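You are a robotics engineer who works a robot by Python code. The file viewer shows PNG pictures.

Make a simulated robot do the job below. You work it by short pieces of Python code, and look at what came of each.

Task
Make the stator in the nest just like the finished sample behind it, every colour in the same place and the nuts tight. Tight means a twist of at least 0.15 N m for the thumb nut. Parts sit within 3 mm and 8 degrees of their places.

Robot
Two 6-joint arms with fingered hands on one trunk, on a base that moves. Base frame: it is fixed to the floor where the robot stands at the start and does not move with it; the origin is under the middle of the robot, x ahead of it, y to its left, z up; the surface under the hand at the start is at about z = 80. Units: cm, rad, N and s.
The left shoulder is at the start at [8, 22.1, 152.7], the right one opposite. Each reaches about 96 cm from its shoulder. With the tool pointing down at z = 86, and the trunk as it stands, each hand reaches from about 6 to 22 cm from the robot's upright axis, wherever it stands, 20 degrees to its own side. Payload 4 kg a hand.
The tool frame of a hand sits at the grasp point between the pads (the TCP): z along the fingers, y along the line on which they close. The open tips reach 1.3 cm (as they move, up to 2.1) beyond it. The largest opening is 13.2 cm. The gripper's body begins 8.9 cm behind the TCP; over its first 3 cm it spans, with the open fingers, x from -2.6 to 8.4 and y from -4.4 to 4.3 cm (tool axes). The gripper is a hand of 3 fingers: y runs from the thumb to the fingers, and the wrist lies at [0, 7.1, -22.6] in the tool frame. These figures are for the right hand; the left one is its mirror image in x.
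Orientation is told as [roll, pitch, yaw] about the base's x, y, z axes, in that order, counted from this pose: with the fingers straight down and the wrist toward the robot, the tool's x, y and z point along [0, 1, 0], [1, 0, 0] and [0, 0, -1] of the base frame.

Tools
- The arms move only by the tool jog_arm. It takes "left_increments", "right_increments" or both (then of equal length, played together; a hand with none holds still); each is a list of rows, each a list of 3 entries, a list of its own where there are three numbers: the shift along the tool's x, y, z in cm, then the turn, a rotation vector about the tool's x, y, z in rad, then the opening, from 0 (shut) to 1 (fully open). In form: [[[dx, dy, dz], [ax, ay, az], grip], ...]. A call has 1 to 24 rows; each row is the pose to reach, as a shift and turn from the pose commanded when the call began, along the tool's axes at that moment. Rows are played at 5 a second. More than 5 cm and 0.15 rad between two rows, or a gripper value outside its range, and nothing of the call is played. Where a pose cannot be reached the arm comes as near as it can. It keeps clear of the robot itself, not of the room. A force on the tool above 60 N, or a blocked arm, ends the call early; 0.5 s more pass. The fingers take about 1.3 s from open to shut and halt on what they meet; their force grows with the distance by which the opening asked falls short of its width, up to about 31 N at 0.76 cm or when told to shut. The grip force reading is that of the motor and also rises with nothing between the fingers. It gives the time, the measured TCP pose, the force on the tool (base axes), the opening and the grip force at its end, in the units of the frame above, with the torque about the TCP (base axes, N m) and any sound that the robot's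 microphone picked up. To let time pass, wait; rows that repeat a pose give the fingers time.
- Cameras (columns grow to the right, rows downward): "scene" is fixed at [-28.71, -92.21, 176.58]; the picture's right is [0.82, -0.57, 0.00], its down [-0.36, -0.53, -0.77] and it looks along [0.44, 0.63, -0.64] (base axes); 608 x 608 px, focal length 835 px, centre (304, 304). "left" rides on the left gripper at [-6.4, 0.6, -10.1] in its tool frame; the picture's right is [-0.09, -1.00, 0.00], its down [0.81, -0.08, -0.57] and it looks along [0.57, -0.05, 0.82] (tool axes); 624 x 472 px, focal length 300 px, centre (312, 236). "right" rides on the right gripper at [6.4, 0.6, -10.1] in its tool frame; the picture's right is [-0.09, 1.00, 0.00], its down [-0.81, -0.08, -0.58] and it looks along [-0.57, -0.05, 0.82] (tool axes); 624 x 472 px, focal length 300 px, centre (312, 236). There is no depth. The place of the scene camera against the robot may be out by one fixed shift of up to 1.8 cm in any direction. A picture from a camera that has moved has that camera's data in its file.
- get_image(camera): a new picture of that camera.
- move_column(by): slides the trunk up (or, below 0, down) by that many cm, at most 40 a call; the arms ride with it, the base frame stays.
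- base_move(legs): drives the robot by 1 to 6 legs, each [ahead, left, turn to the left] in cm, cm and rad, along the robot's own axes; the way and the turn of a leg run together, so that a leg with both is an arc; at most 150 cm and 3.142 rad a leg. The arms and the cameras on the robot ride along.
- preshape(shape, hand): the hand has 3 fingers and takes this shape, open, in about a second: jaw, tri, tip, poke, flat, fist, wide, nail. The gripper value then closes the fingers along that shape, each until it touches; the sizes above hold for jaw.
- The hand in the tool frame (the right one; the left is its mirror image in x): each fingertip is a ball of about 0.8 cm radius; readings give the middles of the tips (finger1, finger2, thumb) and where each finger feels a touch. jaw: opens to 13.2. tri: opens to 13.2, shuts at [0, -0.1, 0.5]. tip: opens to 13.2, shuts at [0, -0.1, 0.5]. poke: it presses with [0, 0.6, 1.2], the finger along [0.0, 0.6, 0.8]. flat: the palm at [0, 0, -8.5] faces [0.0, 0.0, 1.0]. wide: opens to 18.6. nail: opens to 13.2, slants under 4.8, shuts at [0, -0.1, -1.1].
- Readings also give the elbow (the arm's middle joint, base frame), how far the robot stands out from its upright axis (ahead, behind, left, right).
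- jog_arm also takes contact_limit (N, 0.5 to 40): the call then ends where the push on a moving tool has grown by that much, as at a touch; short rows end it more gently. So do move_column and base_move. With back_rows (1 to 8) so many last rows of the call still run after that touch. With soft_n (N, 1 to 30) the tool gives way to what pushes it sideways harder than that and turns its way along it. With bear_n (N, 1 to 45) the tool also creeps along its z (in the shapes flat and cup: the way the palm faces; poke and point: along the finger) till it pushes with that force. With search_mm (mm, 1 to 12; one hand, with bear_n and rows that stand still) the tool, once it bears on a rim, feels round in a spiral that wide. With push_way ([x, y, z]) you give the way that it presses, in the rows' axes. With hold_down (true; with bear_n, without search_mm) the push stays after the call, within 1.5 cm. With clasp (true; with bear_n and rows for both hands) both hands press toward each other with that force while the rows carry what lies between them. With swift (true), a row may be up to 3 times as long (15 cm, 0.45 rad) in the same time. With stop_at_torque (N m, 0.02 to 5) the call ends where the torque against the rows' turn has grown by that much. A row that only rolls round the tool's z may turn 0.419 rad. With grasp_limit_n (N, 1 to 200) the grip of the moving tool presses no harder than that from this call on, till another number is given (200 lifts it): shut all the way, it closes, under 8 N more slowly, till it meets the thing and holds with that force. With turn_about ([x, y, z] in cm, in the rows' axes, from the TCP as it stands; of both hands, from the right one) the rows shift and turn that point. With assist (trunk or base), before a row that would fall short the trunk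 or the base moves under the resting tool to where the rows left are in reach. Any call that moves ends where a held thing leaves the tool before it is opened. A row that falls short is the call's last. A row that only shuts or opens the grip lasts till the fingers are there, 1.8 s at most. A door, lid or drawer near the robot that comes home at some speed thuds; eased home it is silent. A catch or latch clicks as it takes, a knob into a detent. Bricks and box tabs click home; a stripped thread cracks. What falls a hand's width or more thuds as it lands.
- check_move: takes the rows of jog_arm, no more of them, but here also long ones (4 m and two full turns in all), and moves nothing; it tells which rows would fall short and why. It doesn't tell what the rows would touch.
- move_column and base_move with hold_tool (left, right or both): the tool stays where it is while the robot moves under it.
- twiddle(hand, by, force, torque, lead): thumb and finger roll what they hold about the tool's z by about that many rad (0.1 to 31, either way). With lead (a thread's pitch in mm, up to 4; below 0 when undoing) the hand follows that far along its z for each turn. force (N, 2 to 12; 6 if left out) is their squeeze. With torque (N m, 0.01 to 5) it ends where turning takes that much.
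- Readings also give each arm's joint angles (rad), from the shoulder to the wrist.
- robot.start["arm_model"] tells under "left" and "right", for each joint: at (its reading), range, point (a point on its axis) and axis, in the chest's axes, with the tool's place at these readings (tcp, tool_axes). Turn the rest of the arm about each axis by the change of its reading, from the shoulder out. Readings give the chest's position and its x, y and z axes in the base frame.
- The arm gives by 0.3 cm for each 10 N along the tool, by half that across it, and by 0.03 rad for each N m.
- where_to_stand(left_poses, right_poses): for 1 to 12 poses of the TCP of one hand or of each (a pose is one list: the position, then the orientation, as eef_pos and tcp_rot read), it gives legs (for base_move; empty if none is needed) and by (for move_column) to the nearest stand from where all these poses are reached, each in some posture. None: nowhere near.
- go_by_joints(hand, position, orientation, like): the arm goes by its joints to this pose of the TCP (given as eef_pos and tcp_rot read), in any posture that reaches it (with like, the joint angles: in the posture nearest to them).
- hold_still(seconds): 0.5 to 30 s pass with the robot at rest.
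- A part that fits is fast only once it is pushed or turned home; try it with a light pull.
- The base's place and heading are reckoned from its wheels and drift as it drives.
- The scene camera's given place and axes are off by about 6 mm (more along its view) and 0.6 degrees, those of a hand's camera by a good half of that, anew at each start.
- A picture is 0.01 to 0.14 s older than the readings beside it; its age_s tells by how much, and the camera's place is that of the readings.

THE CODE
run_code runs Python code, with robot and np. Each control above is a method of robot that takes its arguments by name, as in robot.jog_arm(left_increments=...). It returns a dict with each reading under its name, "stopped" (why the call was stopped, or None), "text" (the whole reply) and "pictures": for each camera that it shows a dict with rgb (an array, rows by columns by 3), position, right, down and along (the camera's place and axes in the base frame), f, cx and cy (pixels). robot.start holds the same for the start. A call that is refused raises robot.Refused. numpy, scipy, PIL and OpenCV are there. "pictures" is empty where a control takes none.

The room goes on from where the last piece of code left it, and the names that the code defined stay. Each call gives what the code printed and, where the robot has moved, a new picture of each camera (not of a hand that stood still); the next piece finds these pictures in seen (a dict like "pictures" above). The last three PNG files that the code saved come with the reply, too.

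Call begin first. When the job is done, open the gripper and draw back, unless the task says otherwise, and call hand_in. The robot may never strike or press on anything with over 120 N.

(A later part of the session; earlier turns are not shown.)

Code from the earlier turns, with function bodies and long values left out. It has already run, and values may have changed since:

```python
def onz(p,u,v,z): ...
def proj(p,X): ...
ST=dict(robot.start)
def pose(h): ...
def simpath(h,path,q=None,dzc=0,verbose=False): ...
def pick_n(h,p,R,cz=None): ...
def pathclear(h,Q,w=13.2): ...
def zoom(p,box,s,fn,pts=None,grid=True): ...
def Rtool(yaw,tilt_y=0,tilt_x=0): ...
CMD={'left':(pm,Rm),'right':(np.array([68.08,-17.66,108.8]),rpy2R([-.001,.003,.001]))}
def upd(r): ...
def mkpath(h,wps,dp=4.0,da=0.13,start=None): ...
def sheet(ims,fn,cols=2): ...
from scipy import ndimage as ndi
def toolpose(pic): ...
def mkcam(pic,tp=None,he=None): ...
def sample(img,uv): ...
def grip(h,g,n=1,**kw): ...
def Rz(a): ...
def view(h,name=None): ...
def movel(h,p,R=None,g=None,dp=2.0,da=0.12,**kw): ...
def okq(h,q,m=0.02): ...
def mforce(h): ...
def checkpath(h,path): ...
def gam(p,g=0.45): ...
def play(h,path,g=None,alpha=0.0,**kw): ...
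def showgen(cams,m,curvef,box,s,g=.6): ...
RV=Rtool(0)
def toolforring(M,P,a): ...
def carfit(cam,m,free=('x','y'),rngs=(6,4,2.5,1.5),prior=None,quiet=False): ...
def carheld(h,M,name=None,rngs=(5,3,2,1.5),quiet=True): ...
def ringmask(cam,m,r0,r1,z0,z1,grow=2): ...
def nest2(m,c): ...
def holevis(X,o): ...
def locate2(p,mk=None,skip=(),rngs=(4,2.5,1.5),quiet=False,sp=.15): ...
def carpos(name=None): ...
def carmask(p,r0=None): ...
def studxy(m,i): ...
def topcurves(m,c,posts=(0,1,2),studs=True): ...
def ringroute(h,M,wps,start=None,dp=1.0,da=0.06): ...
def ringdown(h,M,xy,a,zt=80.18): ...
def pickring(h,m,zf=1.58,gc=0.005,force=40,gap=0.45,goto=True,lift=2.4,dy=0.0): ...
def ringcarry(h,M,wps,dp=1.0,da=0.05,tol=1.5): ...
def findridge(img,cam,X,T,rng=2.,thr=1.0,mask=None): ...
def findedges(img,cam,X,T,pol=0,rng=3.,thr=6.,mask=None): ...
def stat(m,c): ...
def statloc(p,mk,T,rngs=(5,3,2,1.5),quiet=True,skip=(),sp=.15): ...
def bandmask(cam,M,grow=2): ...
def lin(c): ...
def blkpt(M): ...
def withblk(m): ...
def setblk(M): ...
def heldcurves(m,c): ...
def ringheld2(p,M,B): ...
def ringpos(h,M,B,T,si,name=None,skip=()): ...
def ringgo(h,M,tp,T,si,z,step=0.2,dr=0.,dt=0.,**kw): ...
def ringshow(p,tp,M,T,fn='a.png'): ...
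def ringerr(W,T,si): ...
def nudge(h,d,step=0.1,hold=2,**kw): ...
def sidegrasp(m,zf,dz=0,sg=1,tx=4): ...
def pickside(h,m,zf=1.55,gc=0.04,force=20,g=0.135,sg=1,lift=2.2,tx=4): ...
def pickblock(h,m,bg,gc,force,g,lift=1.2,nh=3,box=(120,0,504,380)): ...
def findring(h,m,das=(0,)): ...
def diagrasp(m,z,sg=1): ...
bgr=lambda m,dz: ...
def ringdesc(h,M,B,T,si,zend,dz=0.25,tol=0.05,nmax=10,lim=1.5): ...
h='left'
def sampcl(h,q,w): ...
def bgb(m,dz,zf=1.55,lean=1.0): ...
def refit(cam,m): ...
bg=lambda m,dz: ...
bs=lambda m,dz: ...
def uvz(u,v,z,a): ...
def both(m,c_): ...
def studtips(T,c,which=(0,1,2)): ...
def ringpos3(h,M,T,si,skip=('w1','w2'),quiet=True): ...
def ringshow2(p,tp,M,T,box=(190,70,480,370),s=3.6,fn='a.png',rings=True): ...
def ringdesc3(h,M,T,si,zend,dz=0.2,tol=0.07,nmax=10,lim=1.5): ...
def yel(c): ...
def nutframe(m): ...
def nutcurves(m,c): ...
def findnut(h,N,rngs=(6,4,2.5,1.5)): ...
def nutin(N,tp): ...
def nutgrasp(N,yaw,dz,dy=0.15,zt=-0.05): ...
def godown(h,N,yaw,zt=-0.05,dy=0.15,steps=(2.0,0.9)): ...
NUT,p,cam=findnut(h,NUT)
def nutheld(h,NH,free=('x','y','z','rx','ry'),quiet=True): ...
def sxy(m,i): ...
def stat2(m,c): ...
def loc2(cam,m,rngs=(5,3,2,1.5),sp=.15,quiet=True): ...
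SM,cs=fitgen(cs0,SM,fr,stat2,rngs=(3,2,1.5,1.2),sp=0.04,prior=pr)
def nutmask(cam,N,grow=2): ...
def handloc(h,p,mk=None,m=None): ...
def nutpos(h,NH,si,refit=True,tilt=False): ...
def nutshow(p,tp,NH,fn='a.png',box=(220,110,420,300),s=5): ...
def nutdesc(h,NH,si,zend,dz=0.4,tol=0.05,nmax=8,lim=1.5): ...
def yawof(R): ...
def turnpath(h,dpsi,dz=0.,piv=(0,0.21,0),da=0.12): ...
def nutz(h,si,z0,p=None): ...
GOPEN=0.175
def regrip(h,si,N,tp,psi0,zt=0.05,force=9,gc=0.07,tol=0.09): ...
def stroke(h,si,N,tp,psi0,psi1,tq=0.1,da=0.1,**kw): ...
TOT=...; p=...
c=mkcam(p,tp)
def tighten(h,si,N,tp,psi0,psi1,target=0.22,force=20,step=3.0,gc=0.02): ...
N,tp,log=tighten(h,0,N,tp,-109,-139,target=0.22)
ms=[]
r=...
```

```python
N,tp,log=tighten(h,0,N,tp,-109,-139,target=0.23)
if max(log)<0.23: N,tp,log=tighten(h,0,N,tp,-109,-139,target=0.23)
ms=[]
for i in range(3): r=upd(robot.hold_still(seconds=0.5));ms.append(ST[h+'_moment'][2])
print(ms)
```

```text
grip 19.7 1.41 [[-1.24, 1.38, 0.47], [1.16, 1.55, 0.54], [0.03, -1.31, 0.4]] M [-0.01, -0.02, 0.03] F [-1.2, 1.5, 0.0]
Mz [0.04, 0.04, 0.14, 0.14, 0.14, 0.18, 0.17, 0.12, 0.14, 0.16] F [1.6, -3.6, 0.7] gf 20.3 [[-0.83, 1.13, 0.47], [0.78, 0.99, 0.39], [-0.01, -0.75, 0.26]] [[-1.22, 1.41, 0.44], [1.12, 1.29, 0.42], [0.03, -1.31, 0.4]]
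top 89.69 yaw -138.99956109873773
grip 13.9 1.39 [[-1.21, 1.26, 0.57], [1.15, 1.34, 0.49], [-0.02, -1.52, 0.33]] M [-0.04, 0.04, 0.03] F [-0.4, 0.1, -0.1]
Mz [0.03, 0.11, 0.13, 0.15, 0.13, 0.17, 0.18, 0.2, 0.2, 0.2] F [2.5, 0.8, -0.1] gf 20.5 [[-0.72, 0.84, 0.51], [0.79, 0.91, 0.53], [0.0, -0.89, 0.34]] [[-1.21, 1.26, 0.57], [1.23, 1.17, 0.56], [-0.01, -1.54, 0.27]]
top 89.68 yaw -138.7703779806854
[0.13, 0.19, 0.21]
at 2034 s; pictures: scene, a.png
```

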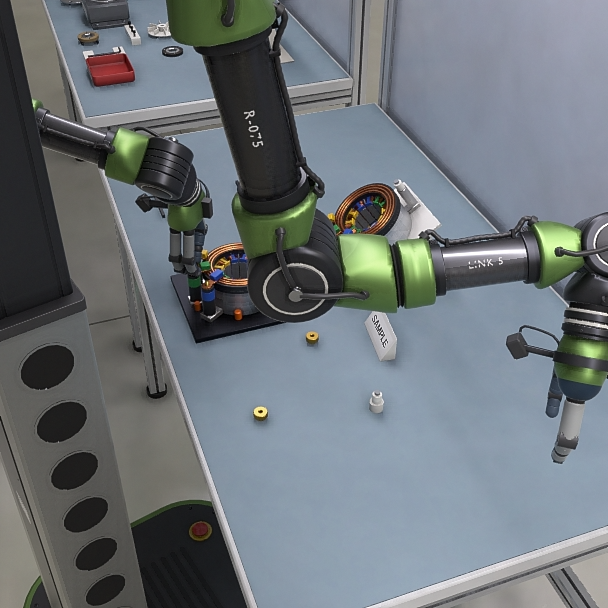

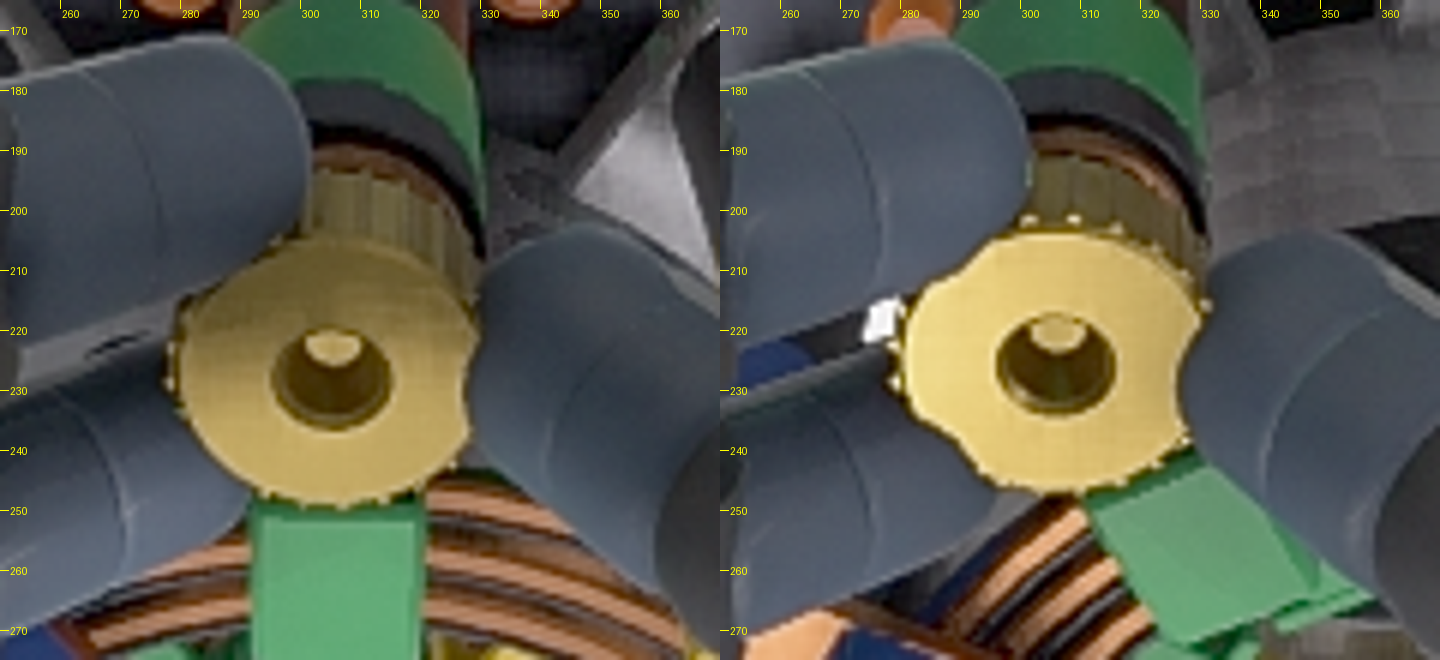

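```python
N,tp,log=tighten(h,0,N,tp,-109,-139,target=0.25,force=22)
ms=[]
for i in range(3): r=upd(robot.hold_still(seconds=0.5));ms.append(ST[h+'_moment'][2])
print(ms)
grip(h,GOPEN,n=2);ms=[]
for i in range(5): r=upd(robot.hold_still(seconds=0.5));ms.append(ST[h+'_moment'][2])
print('bias',ms)
r=movel(h,CMD[h][0]+[0,0,3],dp=0.5,contact_limit=4);SM['nuts']=(0,)
```

```text
grip 22.2 1.33 [[-1.16, 1.23, 0.51], [1.2, 1.48, 0.47], [-0.08, -1.18, 0.27]] M [-0.01, -0.01, 0.01] F [-0.1, 2.7, 0.2]
Mz [0.08, 0.07, 0.12, 0.13, 0.22, 0.18, 0.13, 0.11, 0.16, 0.15] F [4.6, 0.2, -2.3] gf 22.1 [[-0.86, 0.84, 0.48], [0.82, 0.92, 0.55], [0.03, -0.94, 0.42]] [[-1.26, 1.29, 0.54], [1.16, 1.22, 0.48], [0.0, -1.47, 0.38]]
top 89.69 yaw -138.7703779806854
[0.17, 0.21, 0.2]
bias [0.01, -0.03, 0.0, 0.02, -0.02]
at 2054 s; pictures: scene, left, a.png
```

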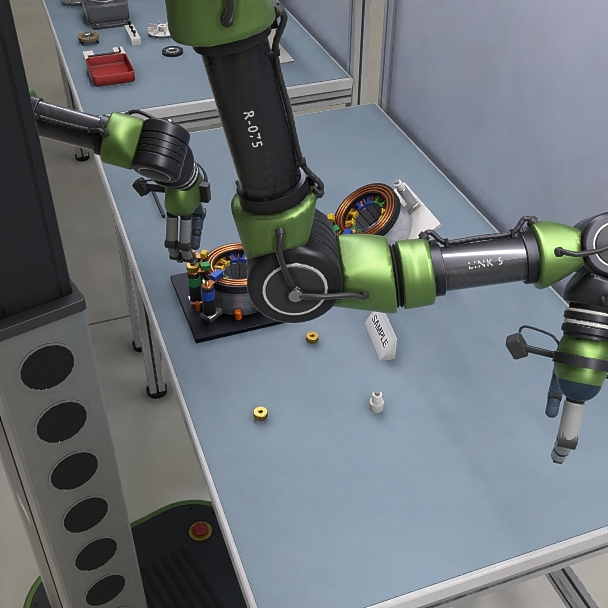

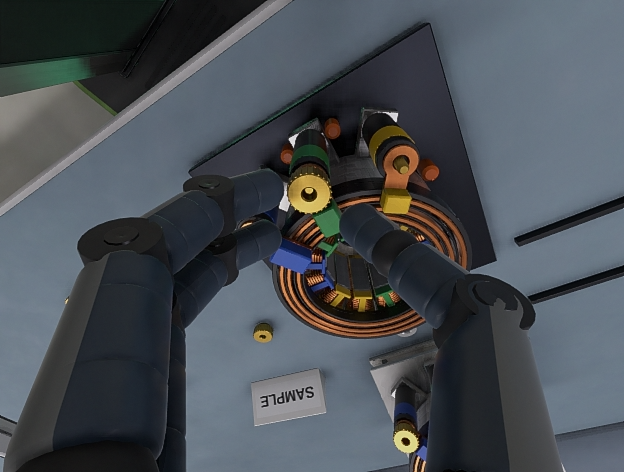

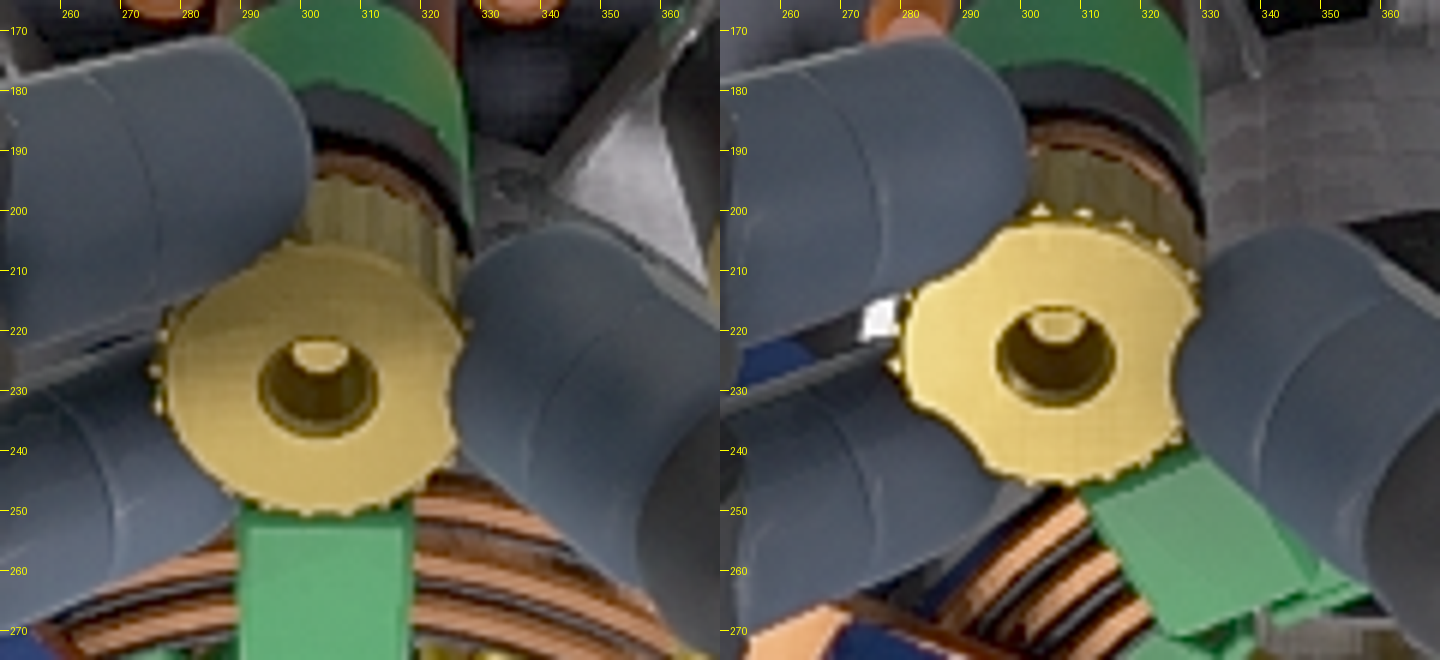

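```python
def picknut(h,xy,yaw):
    N=dict(NUT,x=xy[0],y=xy[1],z=81.57,rx=0.,ry=0.)
    P,R=nutgrasp(N,yaw,4.5)
    path=mkpath(h,[(np.r_[CMD[h][0][:2],93.],CMD[h][1]),(np.r_[P[:2],93.],R),(P,R)],1.5,0.1);ok,i,qs=simpath(h,path);assert ok
    print(pathclear(h,qs,2.5));r=play(h,path+[path[-1]],g=0.18,alpha=0.3);assert not r['stopped']
    p,cam=view(h);Y=yel(cam);u,v=proj(cam,np.array([[N['x'],N['y'],N['z']]]))[0]
    mk=(Y>45)&(np.hypot(*(np.mgrid[:472,:624]-np.array([v,u])[:,None,None]))<45);lab,n=ndi.label(ndi.binary_fill_holes(mk));k=np.argmax(np.bincount(lab.ravel())[1:])+1
    cv_,cu_=ndi.center_of_mass(lab==k);X=onz(cam,cu_,cv_,81.35);N.update(x=X[0],y=X[1]);N,p,cam=findnut(h,N);print('nut at',N['x'],N['y'])
    N,p,cam=godown(h,N,yaw,dy=0.2)
    r=grip(h,0.07,grasp_limit_n=9,n=2);print('w',ST[h+'_grip_width'],'gf',ST[h+'_grip_force'],r.get(h+'_touch'),ST[h+'_fingertips'])
    N,p,cam=findnut(h,N);v=RV@nutin(N,toolpose(p));NH=dict(N,x=v[0],y=v[1],z=v[2],rx=0.,ry=0.);NH,vc=nutheld(h,NH);b=(NH['rx'],NH['ry'])
    r=movel(h,CMD[h][0]+[0,0,1.0],dp=0.25);NH,vc=nutheld(h,NH)
    r=upd(robot.hold_still(seconds=3));NH,vc=nutheld(h,NH)
    r=movel(h,CMD[h][0]+[0,0,2.0],dp=0.6);NH,vc=nutheld(h,NH)
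    showgen([vc],NH,nutcurves,(240,160,380,280),6,.7)[0].save('a.png')
    return NH,b
NH,b=picknut(h,(33.1,-5.7),-120)
```

```text
{'table': np.float64(4.6), 'wall': np.float64(41.6), 'sample': np.float64(4.6), 'nest': np.float64(2.3), 'body': np.float64(10.9)}
nut at 32.85547466451523 -5.770992580673637
  nut in tool [-0.06  0.27  0.81]
  nut in tool [ 0.01  0.24 -0.07]
w 1.56 gf 9.0 [[-0.73, 0.92, 0.4], [0.8, 1.1, 0.5], [0.12, -0.79, 0.24]] [[-1.17, 1.4, 0.51], [1.23, 1.54, 0.5], [0.02, -1.54, 0.28]]
t 2064.8 nut in hand 0.24 0.10 0.07 tilt 1.9 2.7 w 1.56 gf 9.0
t 2066.0 nut in hand 0.23 0.09 0.07 tilt 1.1 3.5 w 1.45 gf 8.7
t 2069.0 nut in hand 0.19 0.05 0.07 tilt 2.5 2.7 w 1.33 gf 9.3
t 2070.5 nut in hand 0.19 0.05 0.07 tilt 2.5 3.1 w 1.33 gf 8.9
at 2070 s; pictures: scene, left, a.png
```

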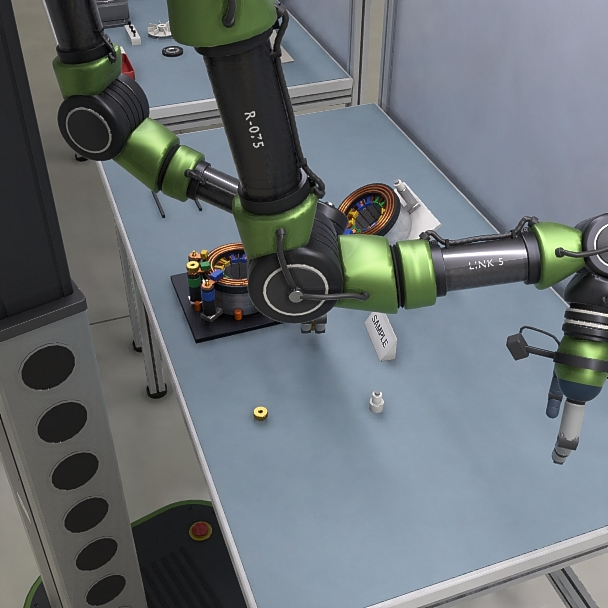

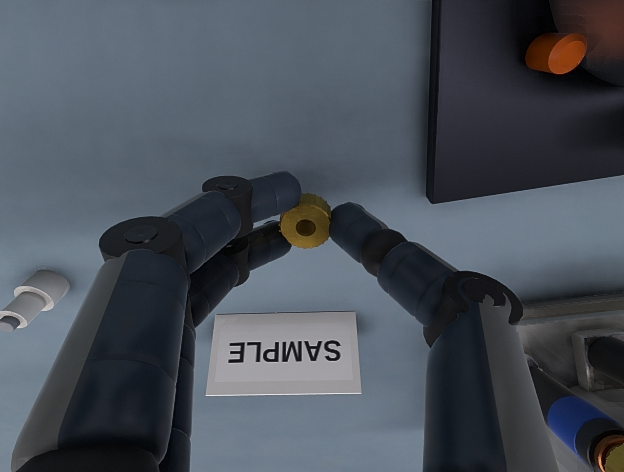

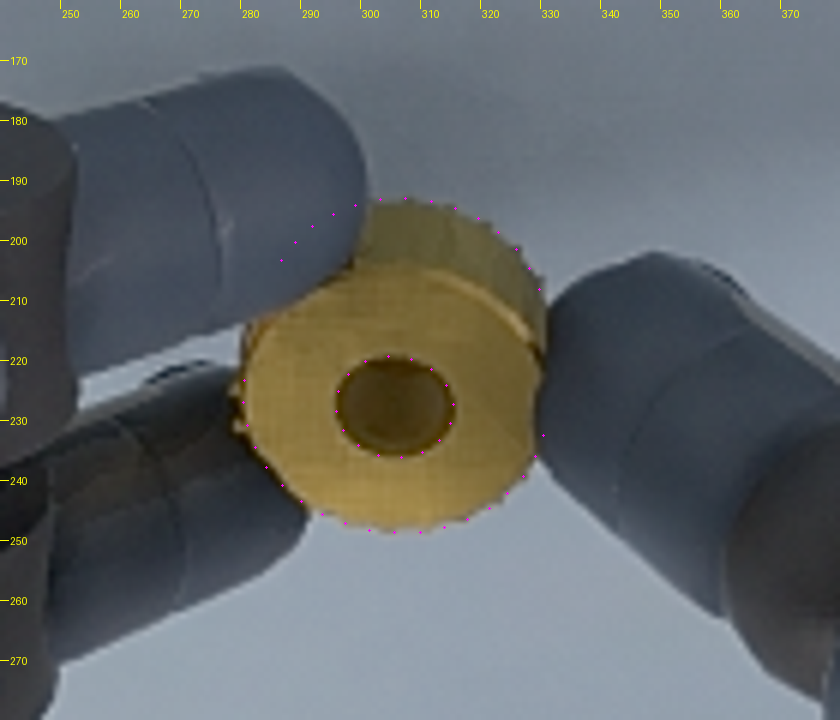

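```python
S=sxy(SM,1)
print([(y,okq(h,pick_n(h,S+[0,0,89.7],Rtool(y))),okq(h,pick_n(h,S+[0,0,90.3],Rtool(y)))) for y in(-74,-76,-78,-80)])
def carrynut(h,NH,si,yaw):
    S=sxy(SM,si);R=Rtool(yaw)
    path=mkpath(h,[(np.r_[CMD[h][0][:2],92.],CMD[h][1]),(S+[0,0,92.]-R@(RV@[NH['x'],NH['y'],0]),R)],1.2,0.08)
    ok,i,qs=simpath(h,path);t=checkpath(h,path);assert ok and t.startswith('every'),t
    r=play(h,path+[path[-1]]*2,alpha=0.2);assert not r['stopped']
    return nutheld(h,NH)[0]
NH=carrynut(h,NH,1,-85)
NH.update(rx=0.008,ry=0.012)
NH,p,tp,e,z=nutdesc(h,NH,1,89.3,dz=0.5);nutshow(p,tp,NH)
```

```text
[(-74, np.True_, np.True_), (-76, np.True_, np.True_), (-78, np.True_, np.True_), (-80, np.True_, np.True_)]
t 2076.0 nut in hand 0.19 0.06 0.07 tilt 1.5 2.7 w 1.34 gf 8.8
t 2076.0 in hand 0.19 0.06 | err [-0.028 -0.1  ] bottom z 90.57 tilt [-0.4 -0.7] F [-0.2, -0.7, -0.4] w 1.34
t 2077.8 in hand 0.17 0.07 | err [0.157 0.034] bottom z 90.07 tilt [-0.3 -0.6] F [-0.4, -0.5, -0.6] w 1.41
t 2079.6 in hand 0.17 0.07 | err [-0.044 -0.074] bottom z 89.62 tilt [-0.3 -0.7] F [0.1, -0.4, -0.3] w 1.41
t 2081.0 in hand 0.17 0.07 | err [-0.012 -0.016] bottom z 89.35 tilt [-0.3 -0.6] F [0.0, -0.6, -1.0] w 1.41
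at 2081 s; pictures: scene, left, a.png
```

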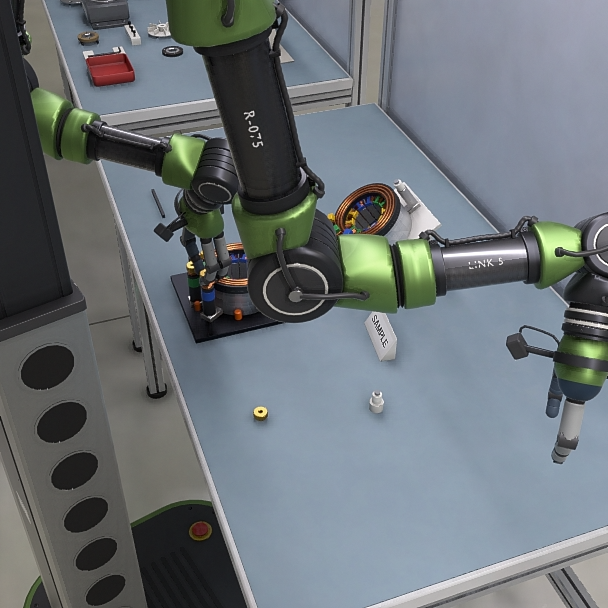

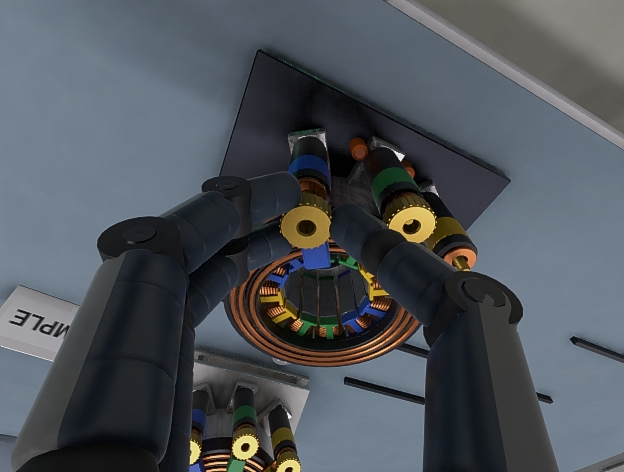

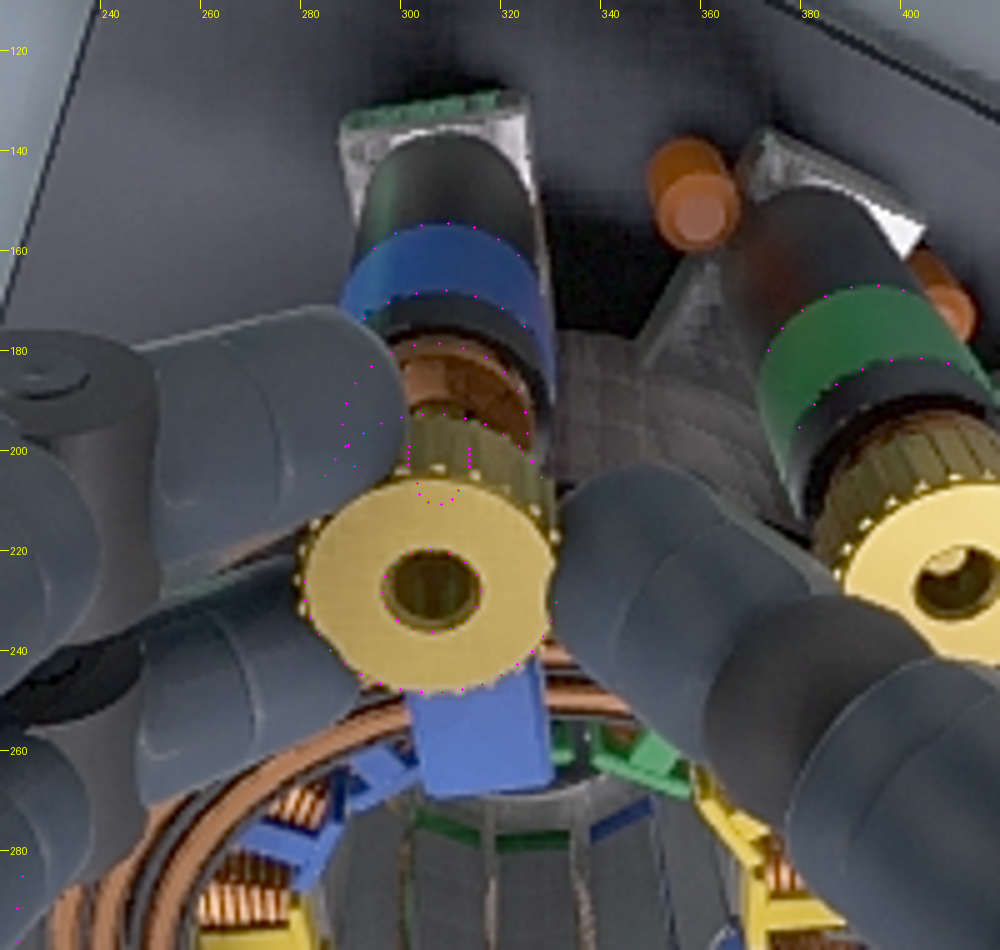

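```python
def nutengage(h,NH,si,e,z):
    for it in range(7):
        r=nudge(h,-0.5*e+[0,0,-min(0.3,max(z-88.6,0.08))],step=0.03,contact_limit=2.0,hold=1);NH,p,tp,e,z=nutpos(h,NH,si)
        if z<88.72: break
        if r['stopped']:
            r=nudge(h,-0.6*e+[0,0,-0.02],step=0.03,hold=2);NH,p,tp,e,z=nutpos(h,NH,si)
    r=upd(robot.hold_still(seconds=1));print(mforce(h),ST[h+'_moment'],r.get(h+'_touch'))
    return NH,p,tp,e,z
NH,p,tp,e,z=nutengage(h,NH,1,e,z);nutshow(p,tp,NH)
N,tp,p=nutz(h,1,90.1);print(N['z'],nutin(N,tp).round(2))
```

```text
t 2083.6 in hand 0.23 0.06 | err [-0.012  0.021] bottom z 88.95 tilt [-0.4 -0.6] F [-0.1, 0.3, 0.4] w 1.38
  >> ["stopped in row 11 (left hand): the force on the tool changed by as much as was asked; the commanded pose now lies on the row's line, as far along as the tool got"]
  stop/dev: stopped in row 11 (left hand): the force on the tool changed by as much as was asked; the commanded pose now lies on the row's line, as far along as the tool got [-0.063  0.066 -0.016 -0.103  0.129  0.07 ]
t 2086.3 in hand 0.23 0.04 | err [-0.042  0.001] bottom z 88.65 tilt [-0.3 -0.6] F [-0.6, -0.8, -1.3] w 1.39
[-1.11 -0.67 -1.29] [-0.01, 0.01, -0.03] [[-0.69, 0.93, 0.41], [0.75, 0.98, 0.45], [0.11, -0.85, 0.4]]
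90.10767001018878 [ 0.08  0.22 -0.  ]
at 2087 s; pictures: scene, left, a.png
```

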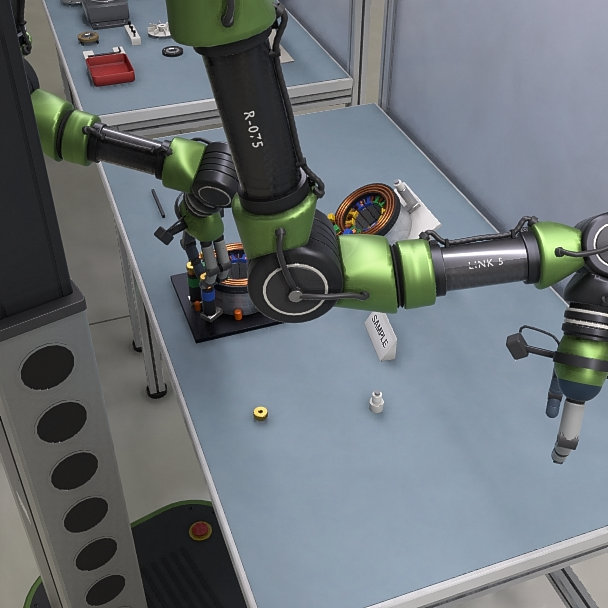

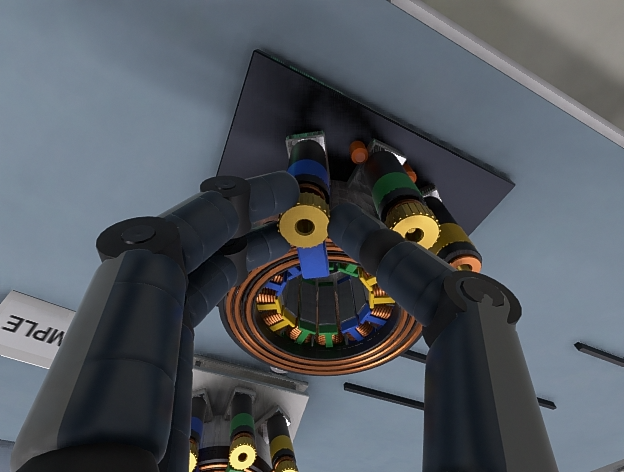

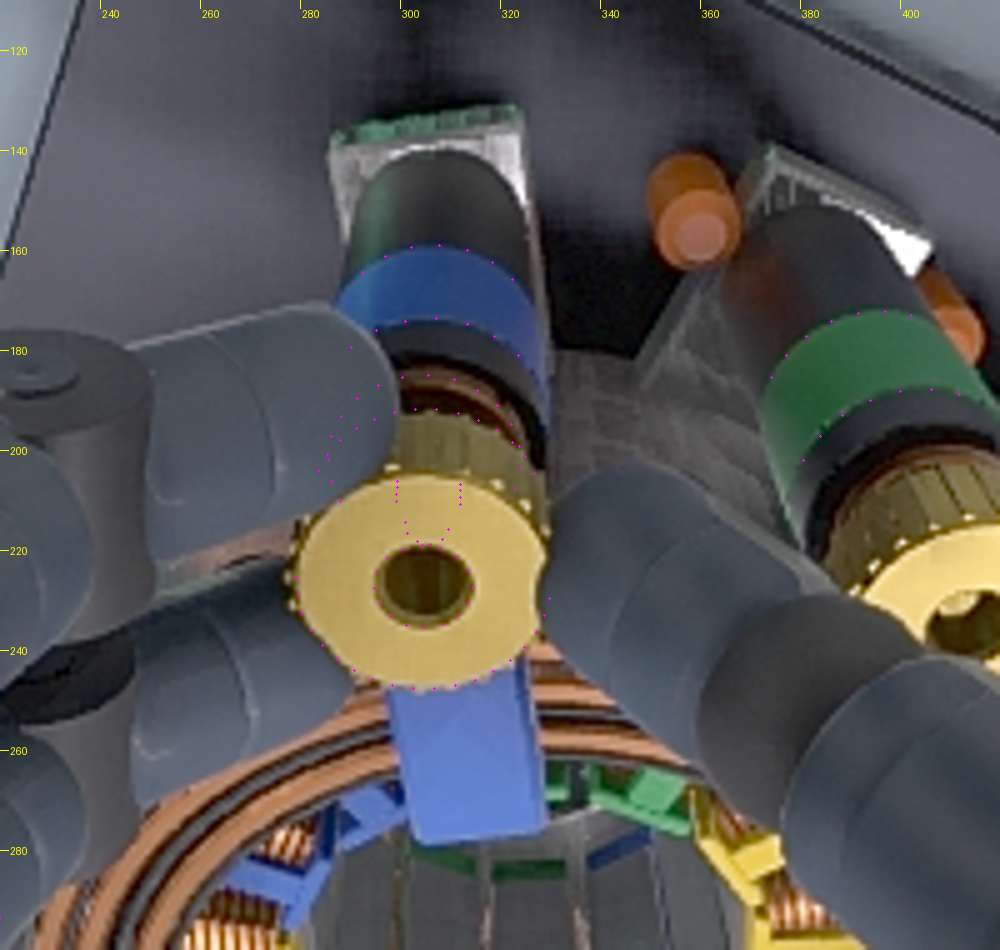

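```python
r=play(h,turnpath(h,-25,-0.03,da=0.06),stop_at_torque=0.1);TOT=25
N,tp,p=nutz(h,1,N['z'])
for k in range(18):
    N,tp,p,r,t_=stroke(h,1,N,tp,-74,-112,tol=0.11);TOT+=t_
    if r['stopped']: break
print(TOT);c=mkcam(p,tp);showgen([c],{},lambda m,c_:{**stat2(SM,c_),**nutcurves(N,c_)},(200,110,420,310),4.5,.65)[0].save('a.png')
```

```text
t 2095.6 top 90.06 e [-0.    0.05  0.08] turned 38 F [-0.6, -1.6, 1.3] [-0.2, 3.5, 1.0] M [-0.02, 0.0, 0.04] gf 9.0 
t 2101.6 top 90.03 e [0.04 0.02 0.02] turned 38 F [0.2, -1.1, 0.1] [-1.2, -0.4, 0.5] M [0.0, -0.01, 0.0] gf 9.3 
t 2108.2 top 90.04 e [0.03 0.03 0.02] turned 38 F [-0.2, 1.4, 0.2] [-0.1, 1.0, 0.5] M [0.02, -0.04, 0.04] gf 9.1 
t 2115.4 top 90.03 e [-0.03 -0.01 -0.01] turned 38 F [1.3, 1.2, 0.2] [-0.4, -0.2, -0.4] M [-0.03, 0.02, 0.02] gf 9.4 
t 2121.6 top 90.05 e [ 0.02 -0.01  0.05] turned 38 F [-0.6, -0.4, 0.9] [-0.1, -1.5, -0.1] M [-0.02, 0.01, 0.0] gf 7.6 
t 2127.8 top 90.03 e [ 0.03 -0.02 -0.02] turned 38 F [-1.0, 0.2, 0.6] [1.5, -0.1, -0.4] M [0.03, 0.0, 0.03] gf 7.6 
t 2133.9 top 90.02 e [-0.04  0.03 -0.  ] turned 38 F [0.2, 0.4, 0.0] [2.1, 1.5, 0.3] M [-0.04, -0.03, 0.07] gf 8.9 
t 2139.8 top 90.00 e [0.06 0.01 0.09] turned 38 F [0.7, -0.2, 0.0] [2.1, 2.3, 0.4] M [0.0, 0.01, 0.04] gf 9.0 
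t 2146.2 top 89.99 e [-0.05  0.01 -0.  ] turned 38 F [0.0, -0.3, -0.3] [1.5, -2.2, 1.0] M [-0.04, 0.0, 0.02] gf 8.8 
t 2152.1 top 89.98 e [ 0.1  -0.1   0.01] turned 38 F [-0.9, 0.5, -0.5] [-2.8, 1.4, 0.3] M [0.01, 0.01, 0.02] gf 8.8 
t 2158.2 top 89.96 e [-0.01 -0.05  0.07] turned 38 F [-0.5, 1.9, 0.0] [0.7, 2.9, 0.3] M [-0.01, -0.01, 0.02] gf 8.7 
t 2165.3 top 89.95 e [-0.02 -0.02  0.09] turned 38 F [-0.2, 0.8, 0.1] [1.6, 0.4, 0.7] M [-0.01, -0.02, 0.04] gf 6.8 
t 2171.9 top 89.97 e [ 0.09 -0.08 -0.05] turned 38 F [0.4, 1.4, -0.1] [1.3, 0.8, -1.2] M [0.0, -0.01, 0.03] gf 9.4 
t 2179.1 top 89.93 e [0.   0.03 0.05] turned 38 F [-0.4, -0.5, -0.1] [0.0, 2.4, 1.1] M [-0.01, 0.03, 0.02] gf 9.0 
t 2185.6 top 89.91 e [-0.05 -0.07  0.07] turned 38 F [0.3, 1.3, 0.2] [-0.9, -0.7, 0.1] M [-0.05, 0.01, 0.06] gf 7.9 
t 2193.1 top 89.91 e [ 0.03  0.   -0.08] turned 38 F [0.2, 1.4, 0.8] [0.0, 0.0, 0.5] M [0.03, 0.01, 0.02] gf 6.0 
t 2199.3 top 89.90 e [0.02 0.01 0.06] turned 38 F [-0.3, -0.5, -1.0] [-1.4, 1.2, -0.1] M [-0.03, 0.0, 0.03] gf 9.1 
t 2205.2 top 89.89 e [ 0.04 -0.08 -0.05] turned 38 F [-0.9, 1.7, -0.8] [-0.1, 3.7, -0.7] M [0.01, 0.03, 0.01] gf 9.3 
704.6425365841826
at 2205 s; pictures: scene, left, a.png
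```

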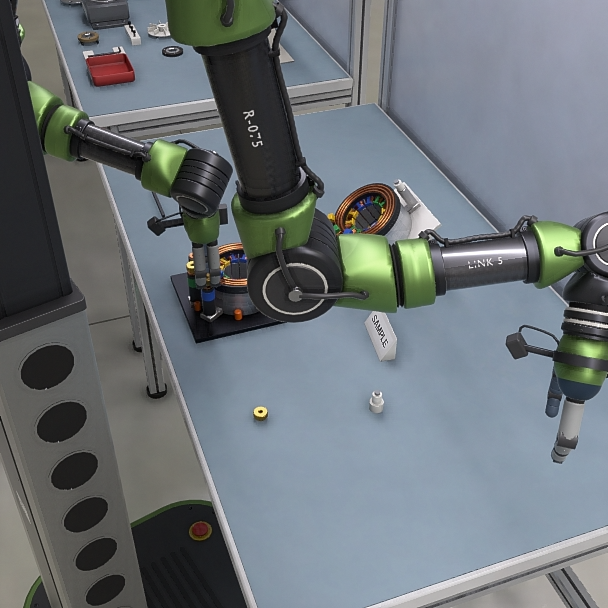

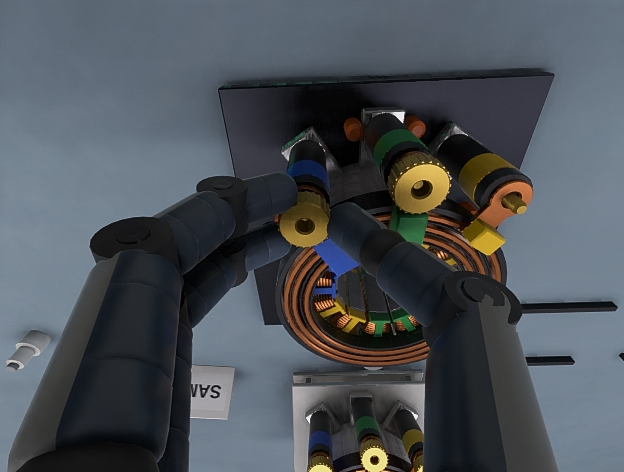

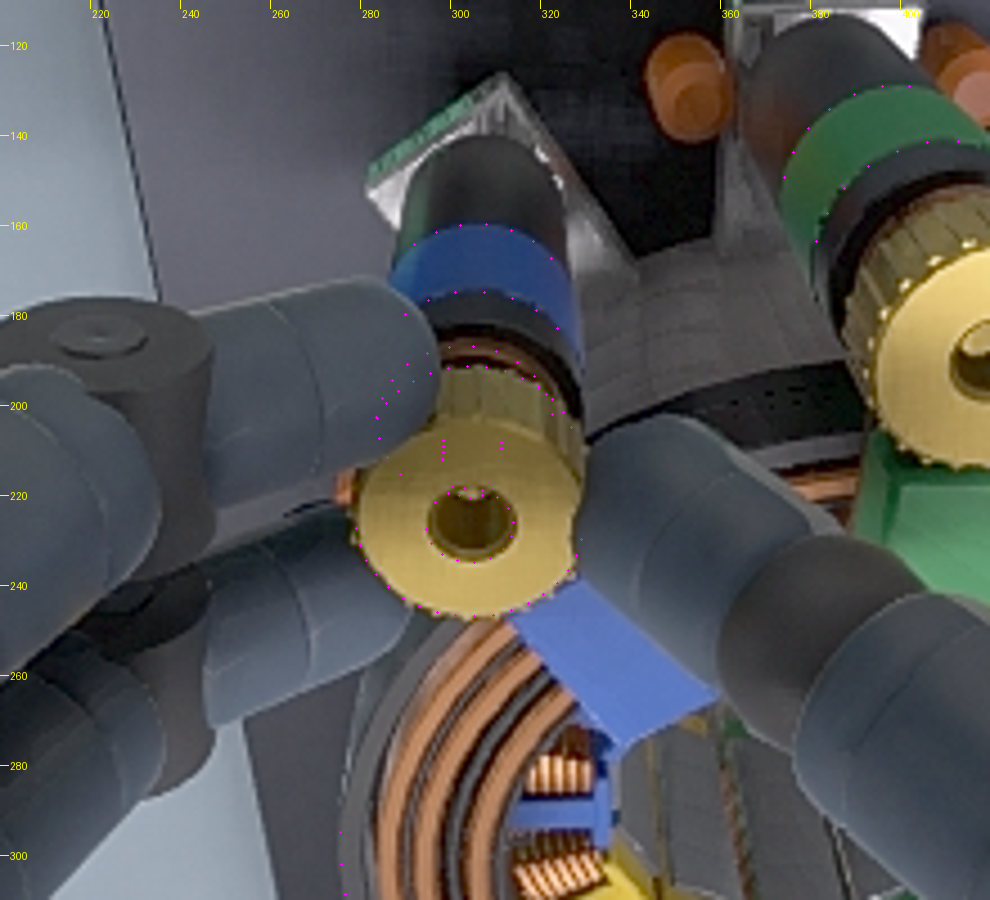

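```python
for k in range(20):
    N,tp,p,r,t_=stroke(h,1,N,tp,-75,-109,tol=0.11);TOT+=t_
    if r['stopped']: break
print(TOT)
```

```text
t 2211.3 top 89.91 e [-0.1  -0.12  0.  ] turned 34 F [-0.3, 1.5, 0.5] [0.9, 1.0, 0.4] M [0.0, 0.03, -0.01] gf 7.5 
t 2216.7 top 89.86 e [-0.02  0.1   0.05] turned 34 F [-0.7, 0.4, -1.4] [0.1, -0.8, 0.0] M [-0.01, -0.02, 0.03] gf 5.8 
t 2222.5 top 89.88 e [ 0.04 -0.08  0.04] turned 34 F [0.3, 0.1, 0.2] [0.1, 0.6, -0.3] M [-0.04, 0.04, 0.04] gf 8.8 
t 2229.2 top 89.86 e [-0.03  0.05  0.05] turned 34 F [-0.5, -1.2, -1.1] [1.6, -1.3, -0.4] M [0.0, -0.02, 0.05] gf 8.7 
t 2235.1 top 89.86 e [-0.01  0.04 -0.06] turned 34 F [0.1, 0.2, -0.3] [0.2, -0.7, -1.0] M [-0.02, 0.01, 0.02] gf 9.1 
t 2241.9 top 89.84 e [0.06 0.04 0.04] turned 34 F [-1.3, 1.0, -0.3] [1.4, 2.3, 0.4] M [0.01, 0.01, 0.0] gf 8.9 
t 2248.1 top 89.84 e [ 0.   -0.07 -0.08] turned 34 F [0.6, 1.3, -0.6] [1.8, 1.9, 0.8] M [0.01, 0.03, 0.01] gf 9.2 
t 2254.8 top 89.84 e [-0.01 -0.06  0.03] turned 34 F [-0.9, 2.3, -1.9] [-0.5, 2.3, -1.1] M [0.01, -0.03, 0.03] gf 8.8 
t 2260.9 top 89.83 e [0.05 0.11 0.1 ] turned 34 F [0.5, -0.6, 0.0] [1.5, 2.7, 0.4] M [-0.01, 0.04, 0.01] gf 8.8 
t 2266.2 top 89.82 e [ 0.   -0.08 -0.04] turned 34 F [-0.2, 0.9, 0.2] [-1.7, 0.4, 0.2] M [0.03, 0.01, 0.01] gf 9.5 
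t 2273.3 top 89.83 e [0.01 0.03 0.11] turned 34 F [-0.4, -1.3, -0.8] [-0.1, -0.3, 0.9] M [-0.01, 0.01, -0.02] gf 9.0 
t 2280.0 top 89.80 e [-0.03  0.02 -0.01] turned 34 F [-0.1, 0.0, -0.4] [-0.7, 2.5, -0.5] M [0.04, 0.01, 0.0] gf 8.9 
t 2285.8 top 89.80 e [0.   0.05 0.05] turned 34 F [1.0, -0.3, 0.0] [2.3, 0.3, 0.4] M [0.01, -0.02, 0.01] gf 9.1 
t 2292.3 top 89.79 e [-0.03  0.04  0.08] turned 34 F [-0.4, -0.1, -0.3] [0.6, 1.6, 0.2] M [0.02, 0.01, -0.02] gf 6.7 
t 2298.7 top 89.78 e [-0.04 -0.07  0.08] turned 34 F [-0.5, 0.2, -0.3] [-0.4, -0.5, 3.0] M [0.02, 0.0, 0.01] gf 8.4 
t 2306.2 top 89.77 e [0.05 0.04 0.01] turned 34 F [-0.6, 2.4, -1.6] [-0.2, 2.2, -1.3] M [0.01, -0.02, 0.04] gf 8.9 
t 2312.7 top 89.75 e [ 0.07 -0.04  0.09] turned 34 F [-0.6, 0.8, -0.6] [0.3, 2.7, 1.8] M [0.0, 0.0, -0.01] gf 9.4 
t 2318.3 top 89.76 e [ 0.04 -0.1  -0.04] turned 34 F [-1.4, 1.0, 0.2] [0.1, 3.1, 0.0] M [-0.01, 0.02, 0.02] gf 9.0 
t 2324.4 top 89.74 e [ 0.1  -0.03  0.02] turned 34 F [0.2, 0.0, -0.3] [-3.4, 1.2, 0.2] M [0.01, 0.04, 0.02] gf 9.0 
t 2330.4 top 89.73 e [-0.08 -0.1  -0.  ] turned 34 F [-0.7, 1.4, 0.0] [-0.8, -0.7, 0.1] M [-0.03, 0.05, 0.01] gf 8.5 
1382.2797208854072
at 2330 s; pictures: scene, left
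```

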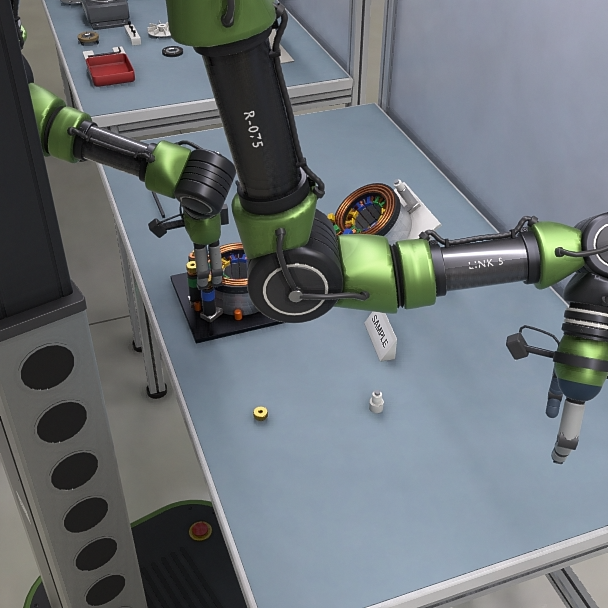

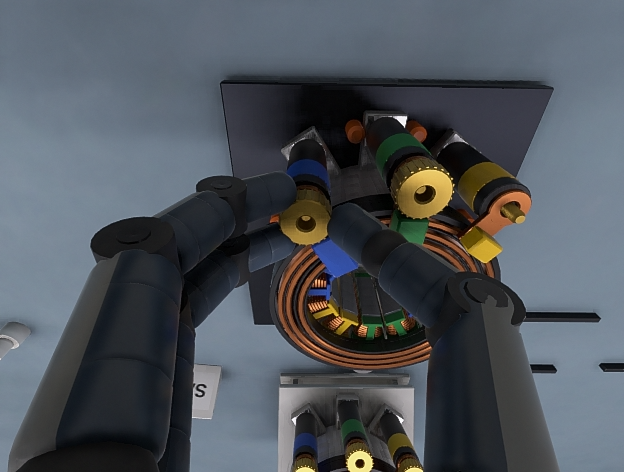

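```python
def hardstroke(h,si,N,tp,psi0,psi1,tq=0.23,force=24,da=0.05):
    N,tp,p,e=regrip(h,si,N,tp,psi0,force=force,gc=0.01,zt=0.0);grip(h,0.01,n=2);y0=yawof(pose(h)[1]);g0=ST[h+'_grip_force']
    r=play(h,turnpath(h,psi1-psi0,0,da=da),stop_at_torque=tq);ms=[ST[h+'_moment'][2]];tc=r.get(h+'_touch');st=r['stopped']
    if ms[0]>0.1 or st:
        for i in range(3): upd(robot.hold_still(seconds=0.5));ms.append(ST[h+'_moment'][2])
    N2,tp,p=nutz(h,si,N['z']);turned=(y0-yawof(pose(h)[1])+180)%360-180
    print('t',ST['t'],'top %.2f'%N2['z'],'turned %.0f'%turned,'F',ST[h+'_wrist_force'],'Mz',ms,'gf',g0,ST[h+'_grip_force'],'stop' if st else '',tc)
    return N2,tp,p,st,turned,ms
for k in range(14):
    N,tp,p,st,t_,ms=hardstroke(h,1,N,tp,-76,-107);TOT+=t_
    if st or np.mean(ms)>0.21: break
print(TOT)
```

```text
t 2338.9 top 89.75 turned 31 F [-0.5, -0.5, -0.2] Mz [0.04] gf 24.0 24.4  [[-0.83, 1.0, 0.44], [0.68, 0.87, 0.45], [0.02, -0.86, 0.3]]
t 2346.3 top 89.72 turned 31 F [-0.3, 2.7, 0.6] Mz [0.03] gf 23.6 24.6  [[-0.78, 0.83, 0.48], [0.75, 0.87, 0.45], [0.0, -0.88, 0.24]]
t 2354.3 top 89.72 turned 31 F [-0.7, 0.5, 1.2] Mz [0.06] gf 23.8 24.4  [[-0.8, 0.92, 0.42], [0.72, 0.95, 0.41], [0.0, -0.81, 0.23]]
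t 2361.6 top 89.71 turned 31 F [1.6, -0.1, -0.5] Mz [0.04] gf 16.6 16.9  [[-0.86, 0.99, 0.47], [0.82, 0.78, 0.53], [-0.09, -0.89, 0.31]]
t 2369.8 top 89.69 turned 31 F [1.8, 2.6, -1.2] Mz [0.0] gf 23.9 24.1  [[-0.8, 0.86, 0.48], [0.83, 0.98, 0.48], [-0.03, -0.75, 0.35]]
t 2378.1 top 89.72 turned 31 F [-2.1, -0.4, 0.0] Mz [0.02] gf 23.9 23.9  [[-0.78, 0.91, 0.48], [0.81, 0.99, 0.36], [-0.03, -0.8, 0.35]]
t 2386.0 top 89.68 turned 30 F [2.6, 0.6, 0.0] Mz [0.06] gf 24.3 24.0  [[-0.76, 0.97, 0.48], [0.76, 1.02, 0.45], [-0.02, -0.83, 0.28]]
t 2395.1 top 89.69 turned 30 F [0.7, 2.2, 0.0] Mz [0.12, 0.12, 0.16, 0.16] gf 23.7 23.8  [[-0.73, 0.77, 0.46], [0.83, 1.01, 0.51], [0.07, -0.81, 0.25]]
t 2404.7 top 89.68 turned 31 F [2.6, 1.7, 0.7] Mz [0.08] gf 16.5 23.4  [[-0.79, 0.91, 0.56], [0.69, 0.82, 0.49], [-0.12, -0.9, 0.4]]
t 2415.4 top 89.69 turned 31 F [3.7, 0.1, -0.1] Mz [0.12, 0.1, 0.1, 0.13] gf 24.0 23.5  [[-0.78, 1.03, 0.48], [0.77, 0.9, 0.43], [-0.13, -0.85, 0.32]]
t 2428.9 top 89.67 turned 30 F [4.4, -0.3, -2.2] Mz [0.16, 0.16, 0.18, 0.19] gf 23.9 24.2  [[-0.72, 0.99, 0.49], [0.74, 0.65, 0.37], [-0.03, -0.92, 0.34]]
t 2441.0 top 89.68 turned 31 F [4.8, 0.0, -0.5] Mz [0.15, 0.2, 0.17, 0.14] gf 24.3 23.7  [[-0.89, 1.11, 0.54], [0.69, 0.79, 0.39], [0.0, -0.84, 0.31]]
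t 2454.7 top 89.65 turned 31 F [2.4, 0.1, -2.6] Mz [0.12, 0.14, 0.12, 0.12] gf 23.7 24.2  [[-0.75, 0.93, 0.48], [0.78, 0.83, 0.43], [-0.11, -0.76, 0.33]]
t 2466.6 top 89.68 turned 30 F [2.9, 4.1, -1.9] Mz [0.17, 0.2, 0.15, 0.12] gf 24.1 24.5  [[-0.85, 1.03, 0.5], [0.79, 0.88, 0.37], [-0.03, -0.87, 0.28]]
1810.9667432022895
at 2467 s; pictures: scene
```

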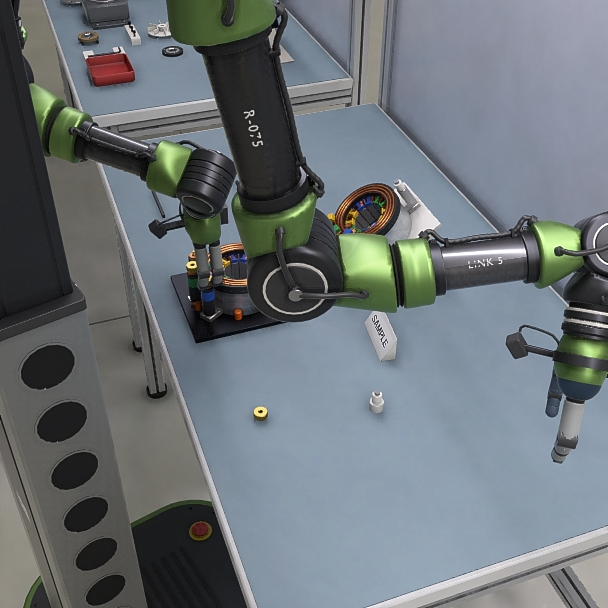

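```python
def ribsig(p,tp,N):
    c=mkcam(p,tp);A=np.radians(np.arange(0,360,1.));g=ndi.gaussian_filter(p['rgb'].astype(float).mean(2),0.4)
    X=np.c_[N['x']+1.05*np.cos(A),N['y']+1.05*np.sin(A),np.full(360,N['z']-0.03)];uv=proj(c,X);s=sample(g,uv)
    ok=sample(p['mask'].astype(float),uv)<0.3;s=(s-ndi.gaussian_filter1d(s,7,mode='wrap'))*ndi.binary_erosion(ok,iterations=3)
    d=(c['position']-X)*[1,1,0];d/=np.linalg.norm(d,axis=1)[:,None];near=(d[:,0]*np.cos(A)+d[:,1]*np.sin(A))>-0.1
    return A,s*near
grip(h,GOPEN);N,tp,p=nutz(h,1,N['z']);A,s=ribsig(p,tp,N)
print([(n,round(abs((s*np.exp(1j*n*A)).sum()))) for n in range(16,30)])
zoom(gam(p,.65),(260,175,350,265),9,'a.png')
```

```text
[(16, 80), (17, 149), (18, 93), (19, 296), (20, 160), (21, 234), (22, 384), (23, 258), (24, 259), (25, 249), (26, 101), (27, 223), (28, 243), (29, 87)]
at 2469 s; pictures: scene, left, a.png
```

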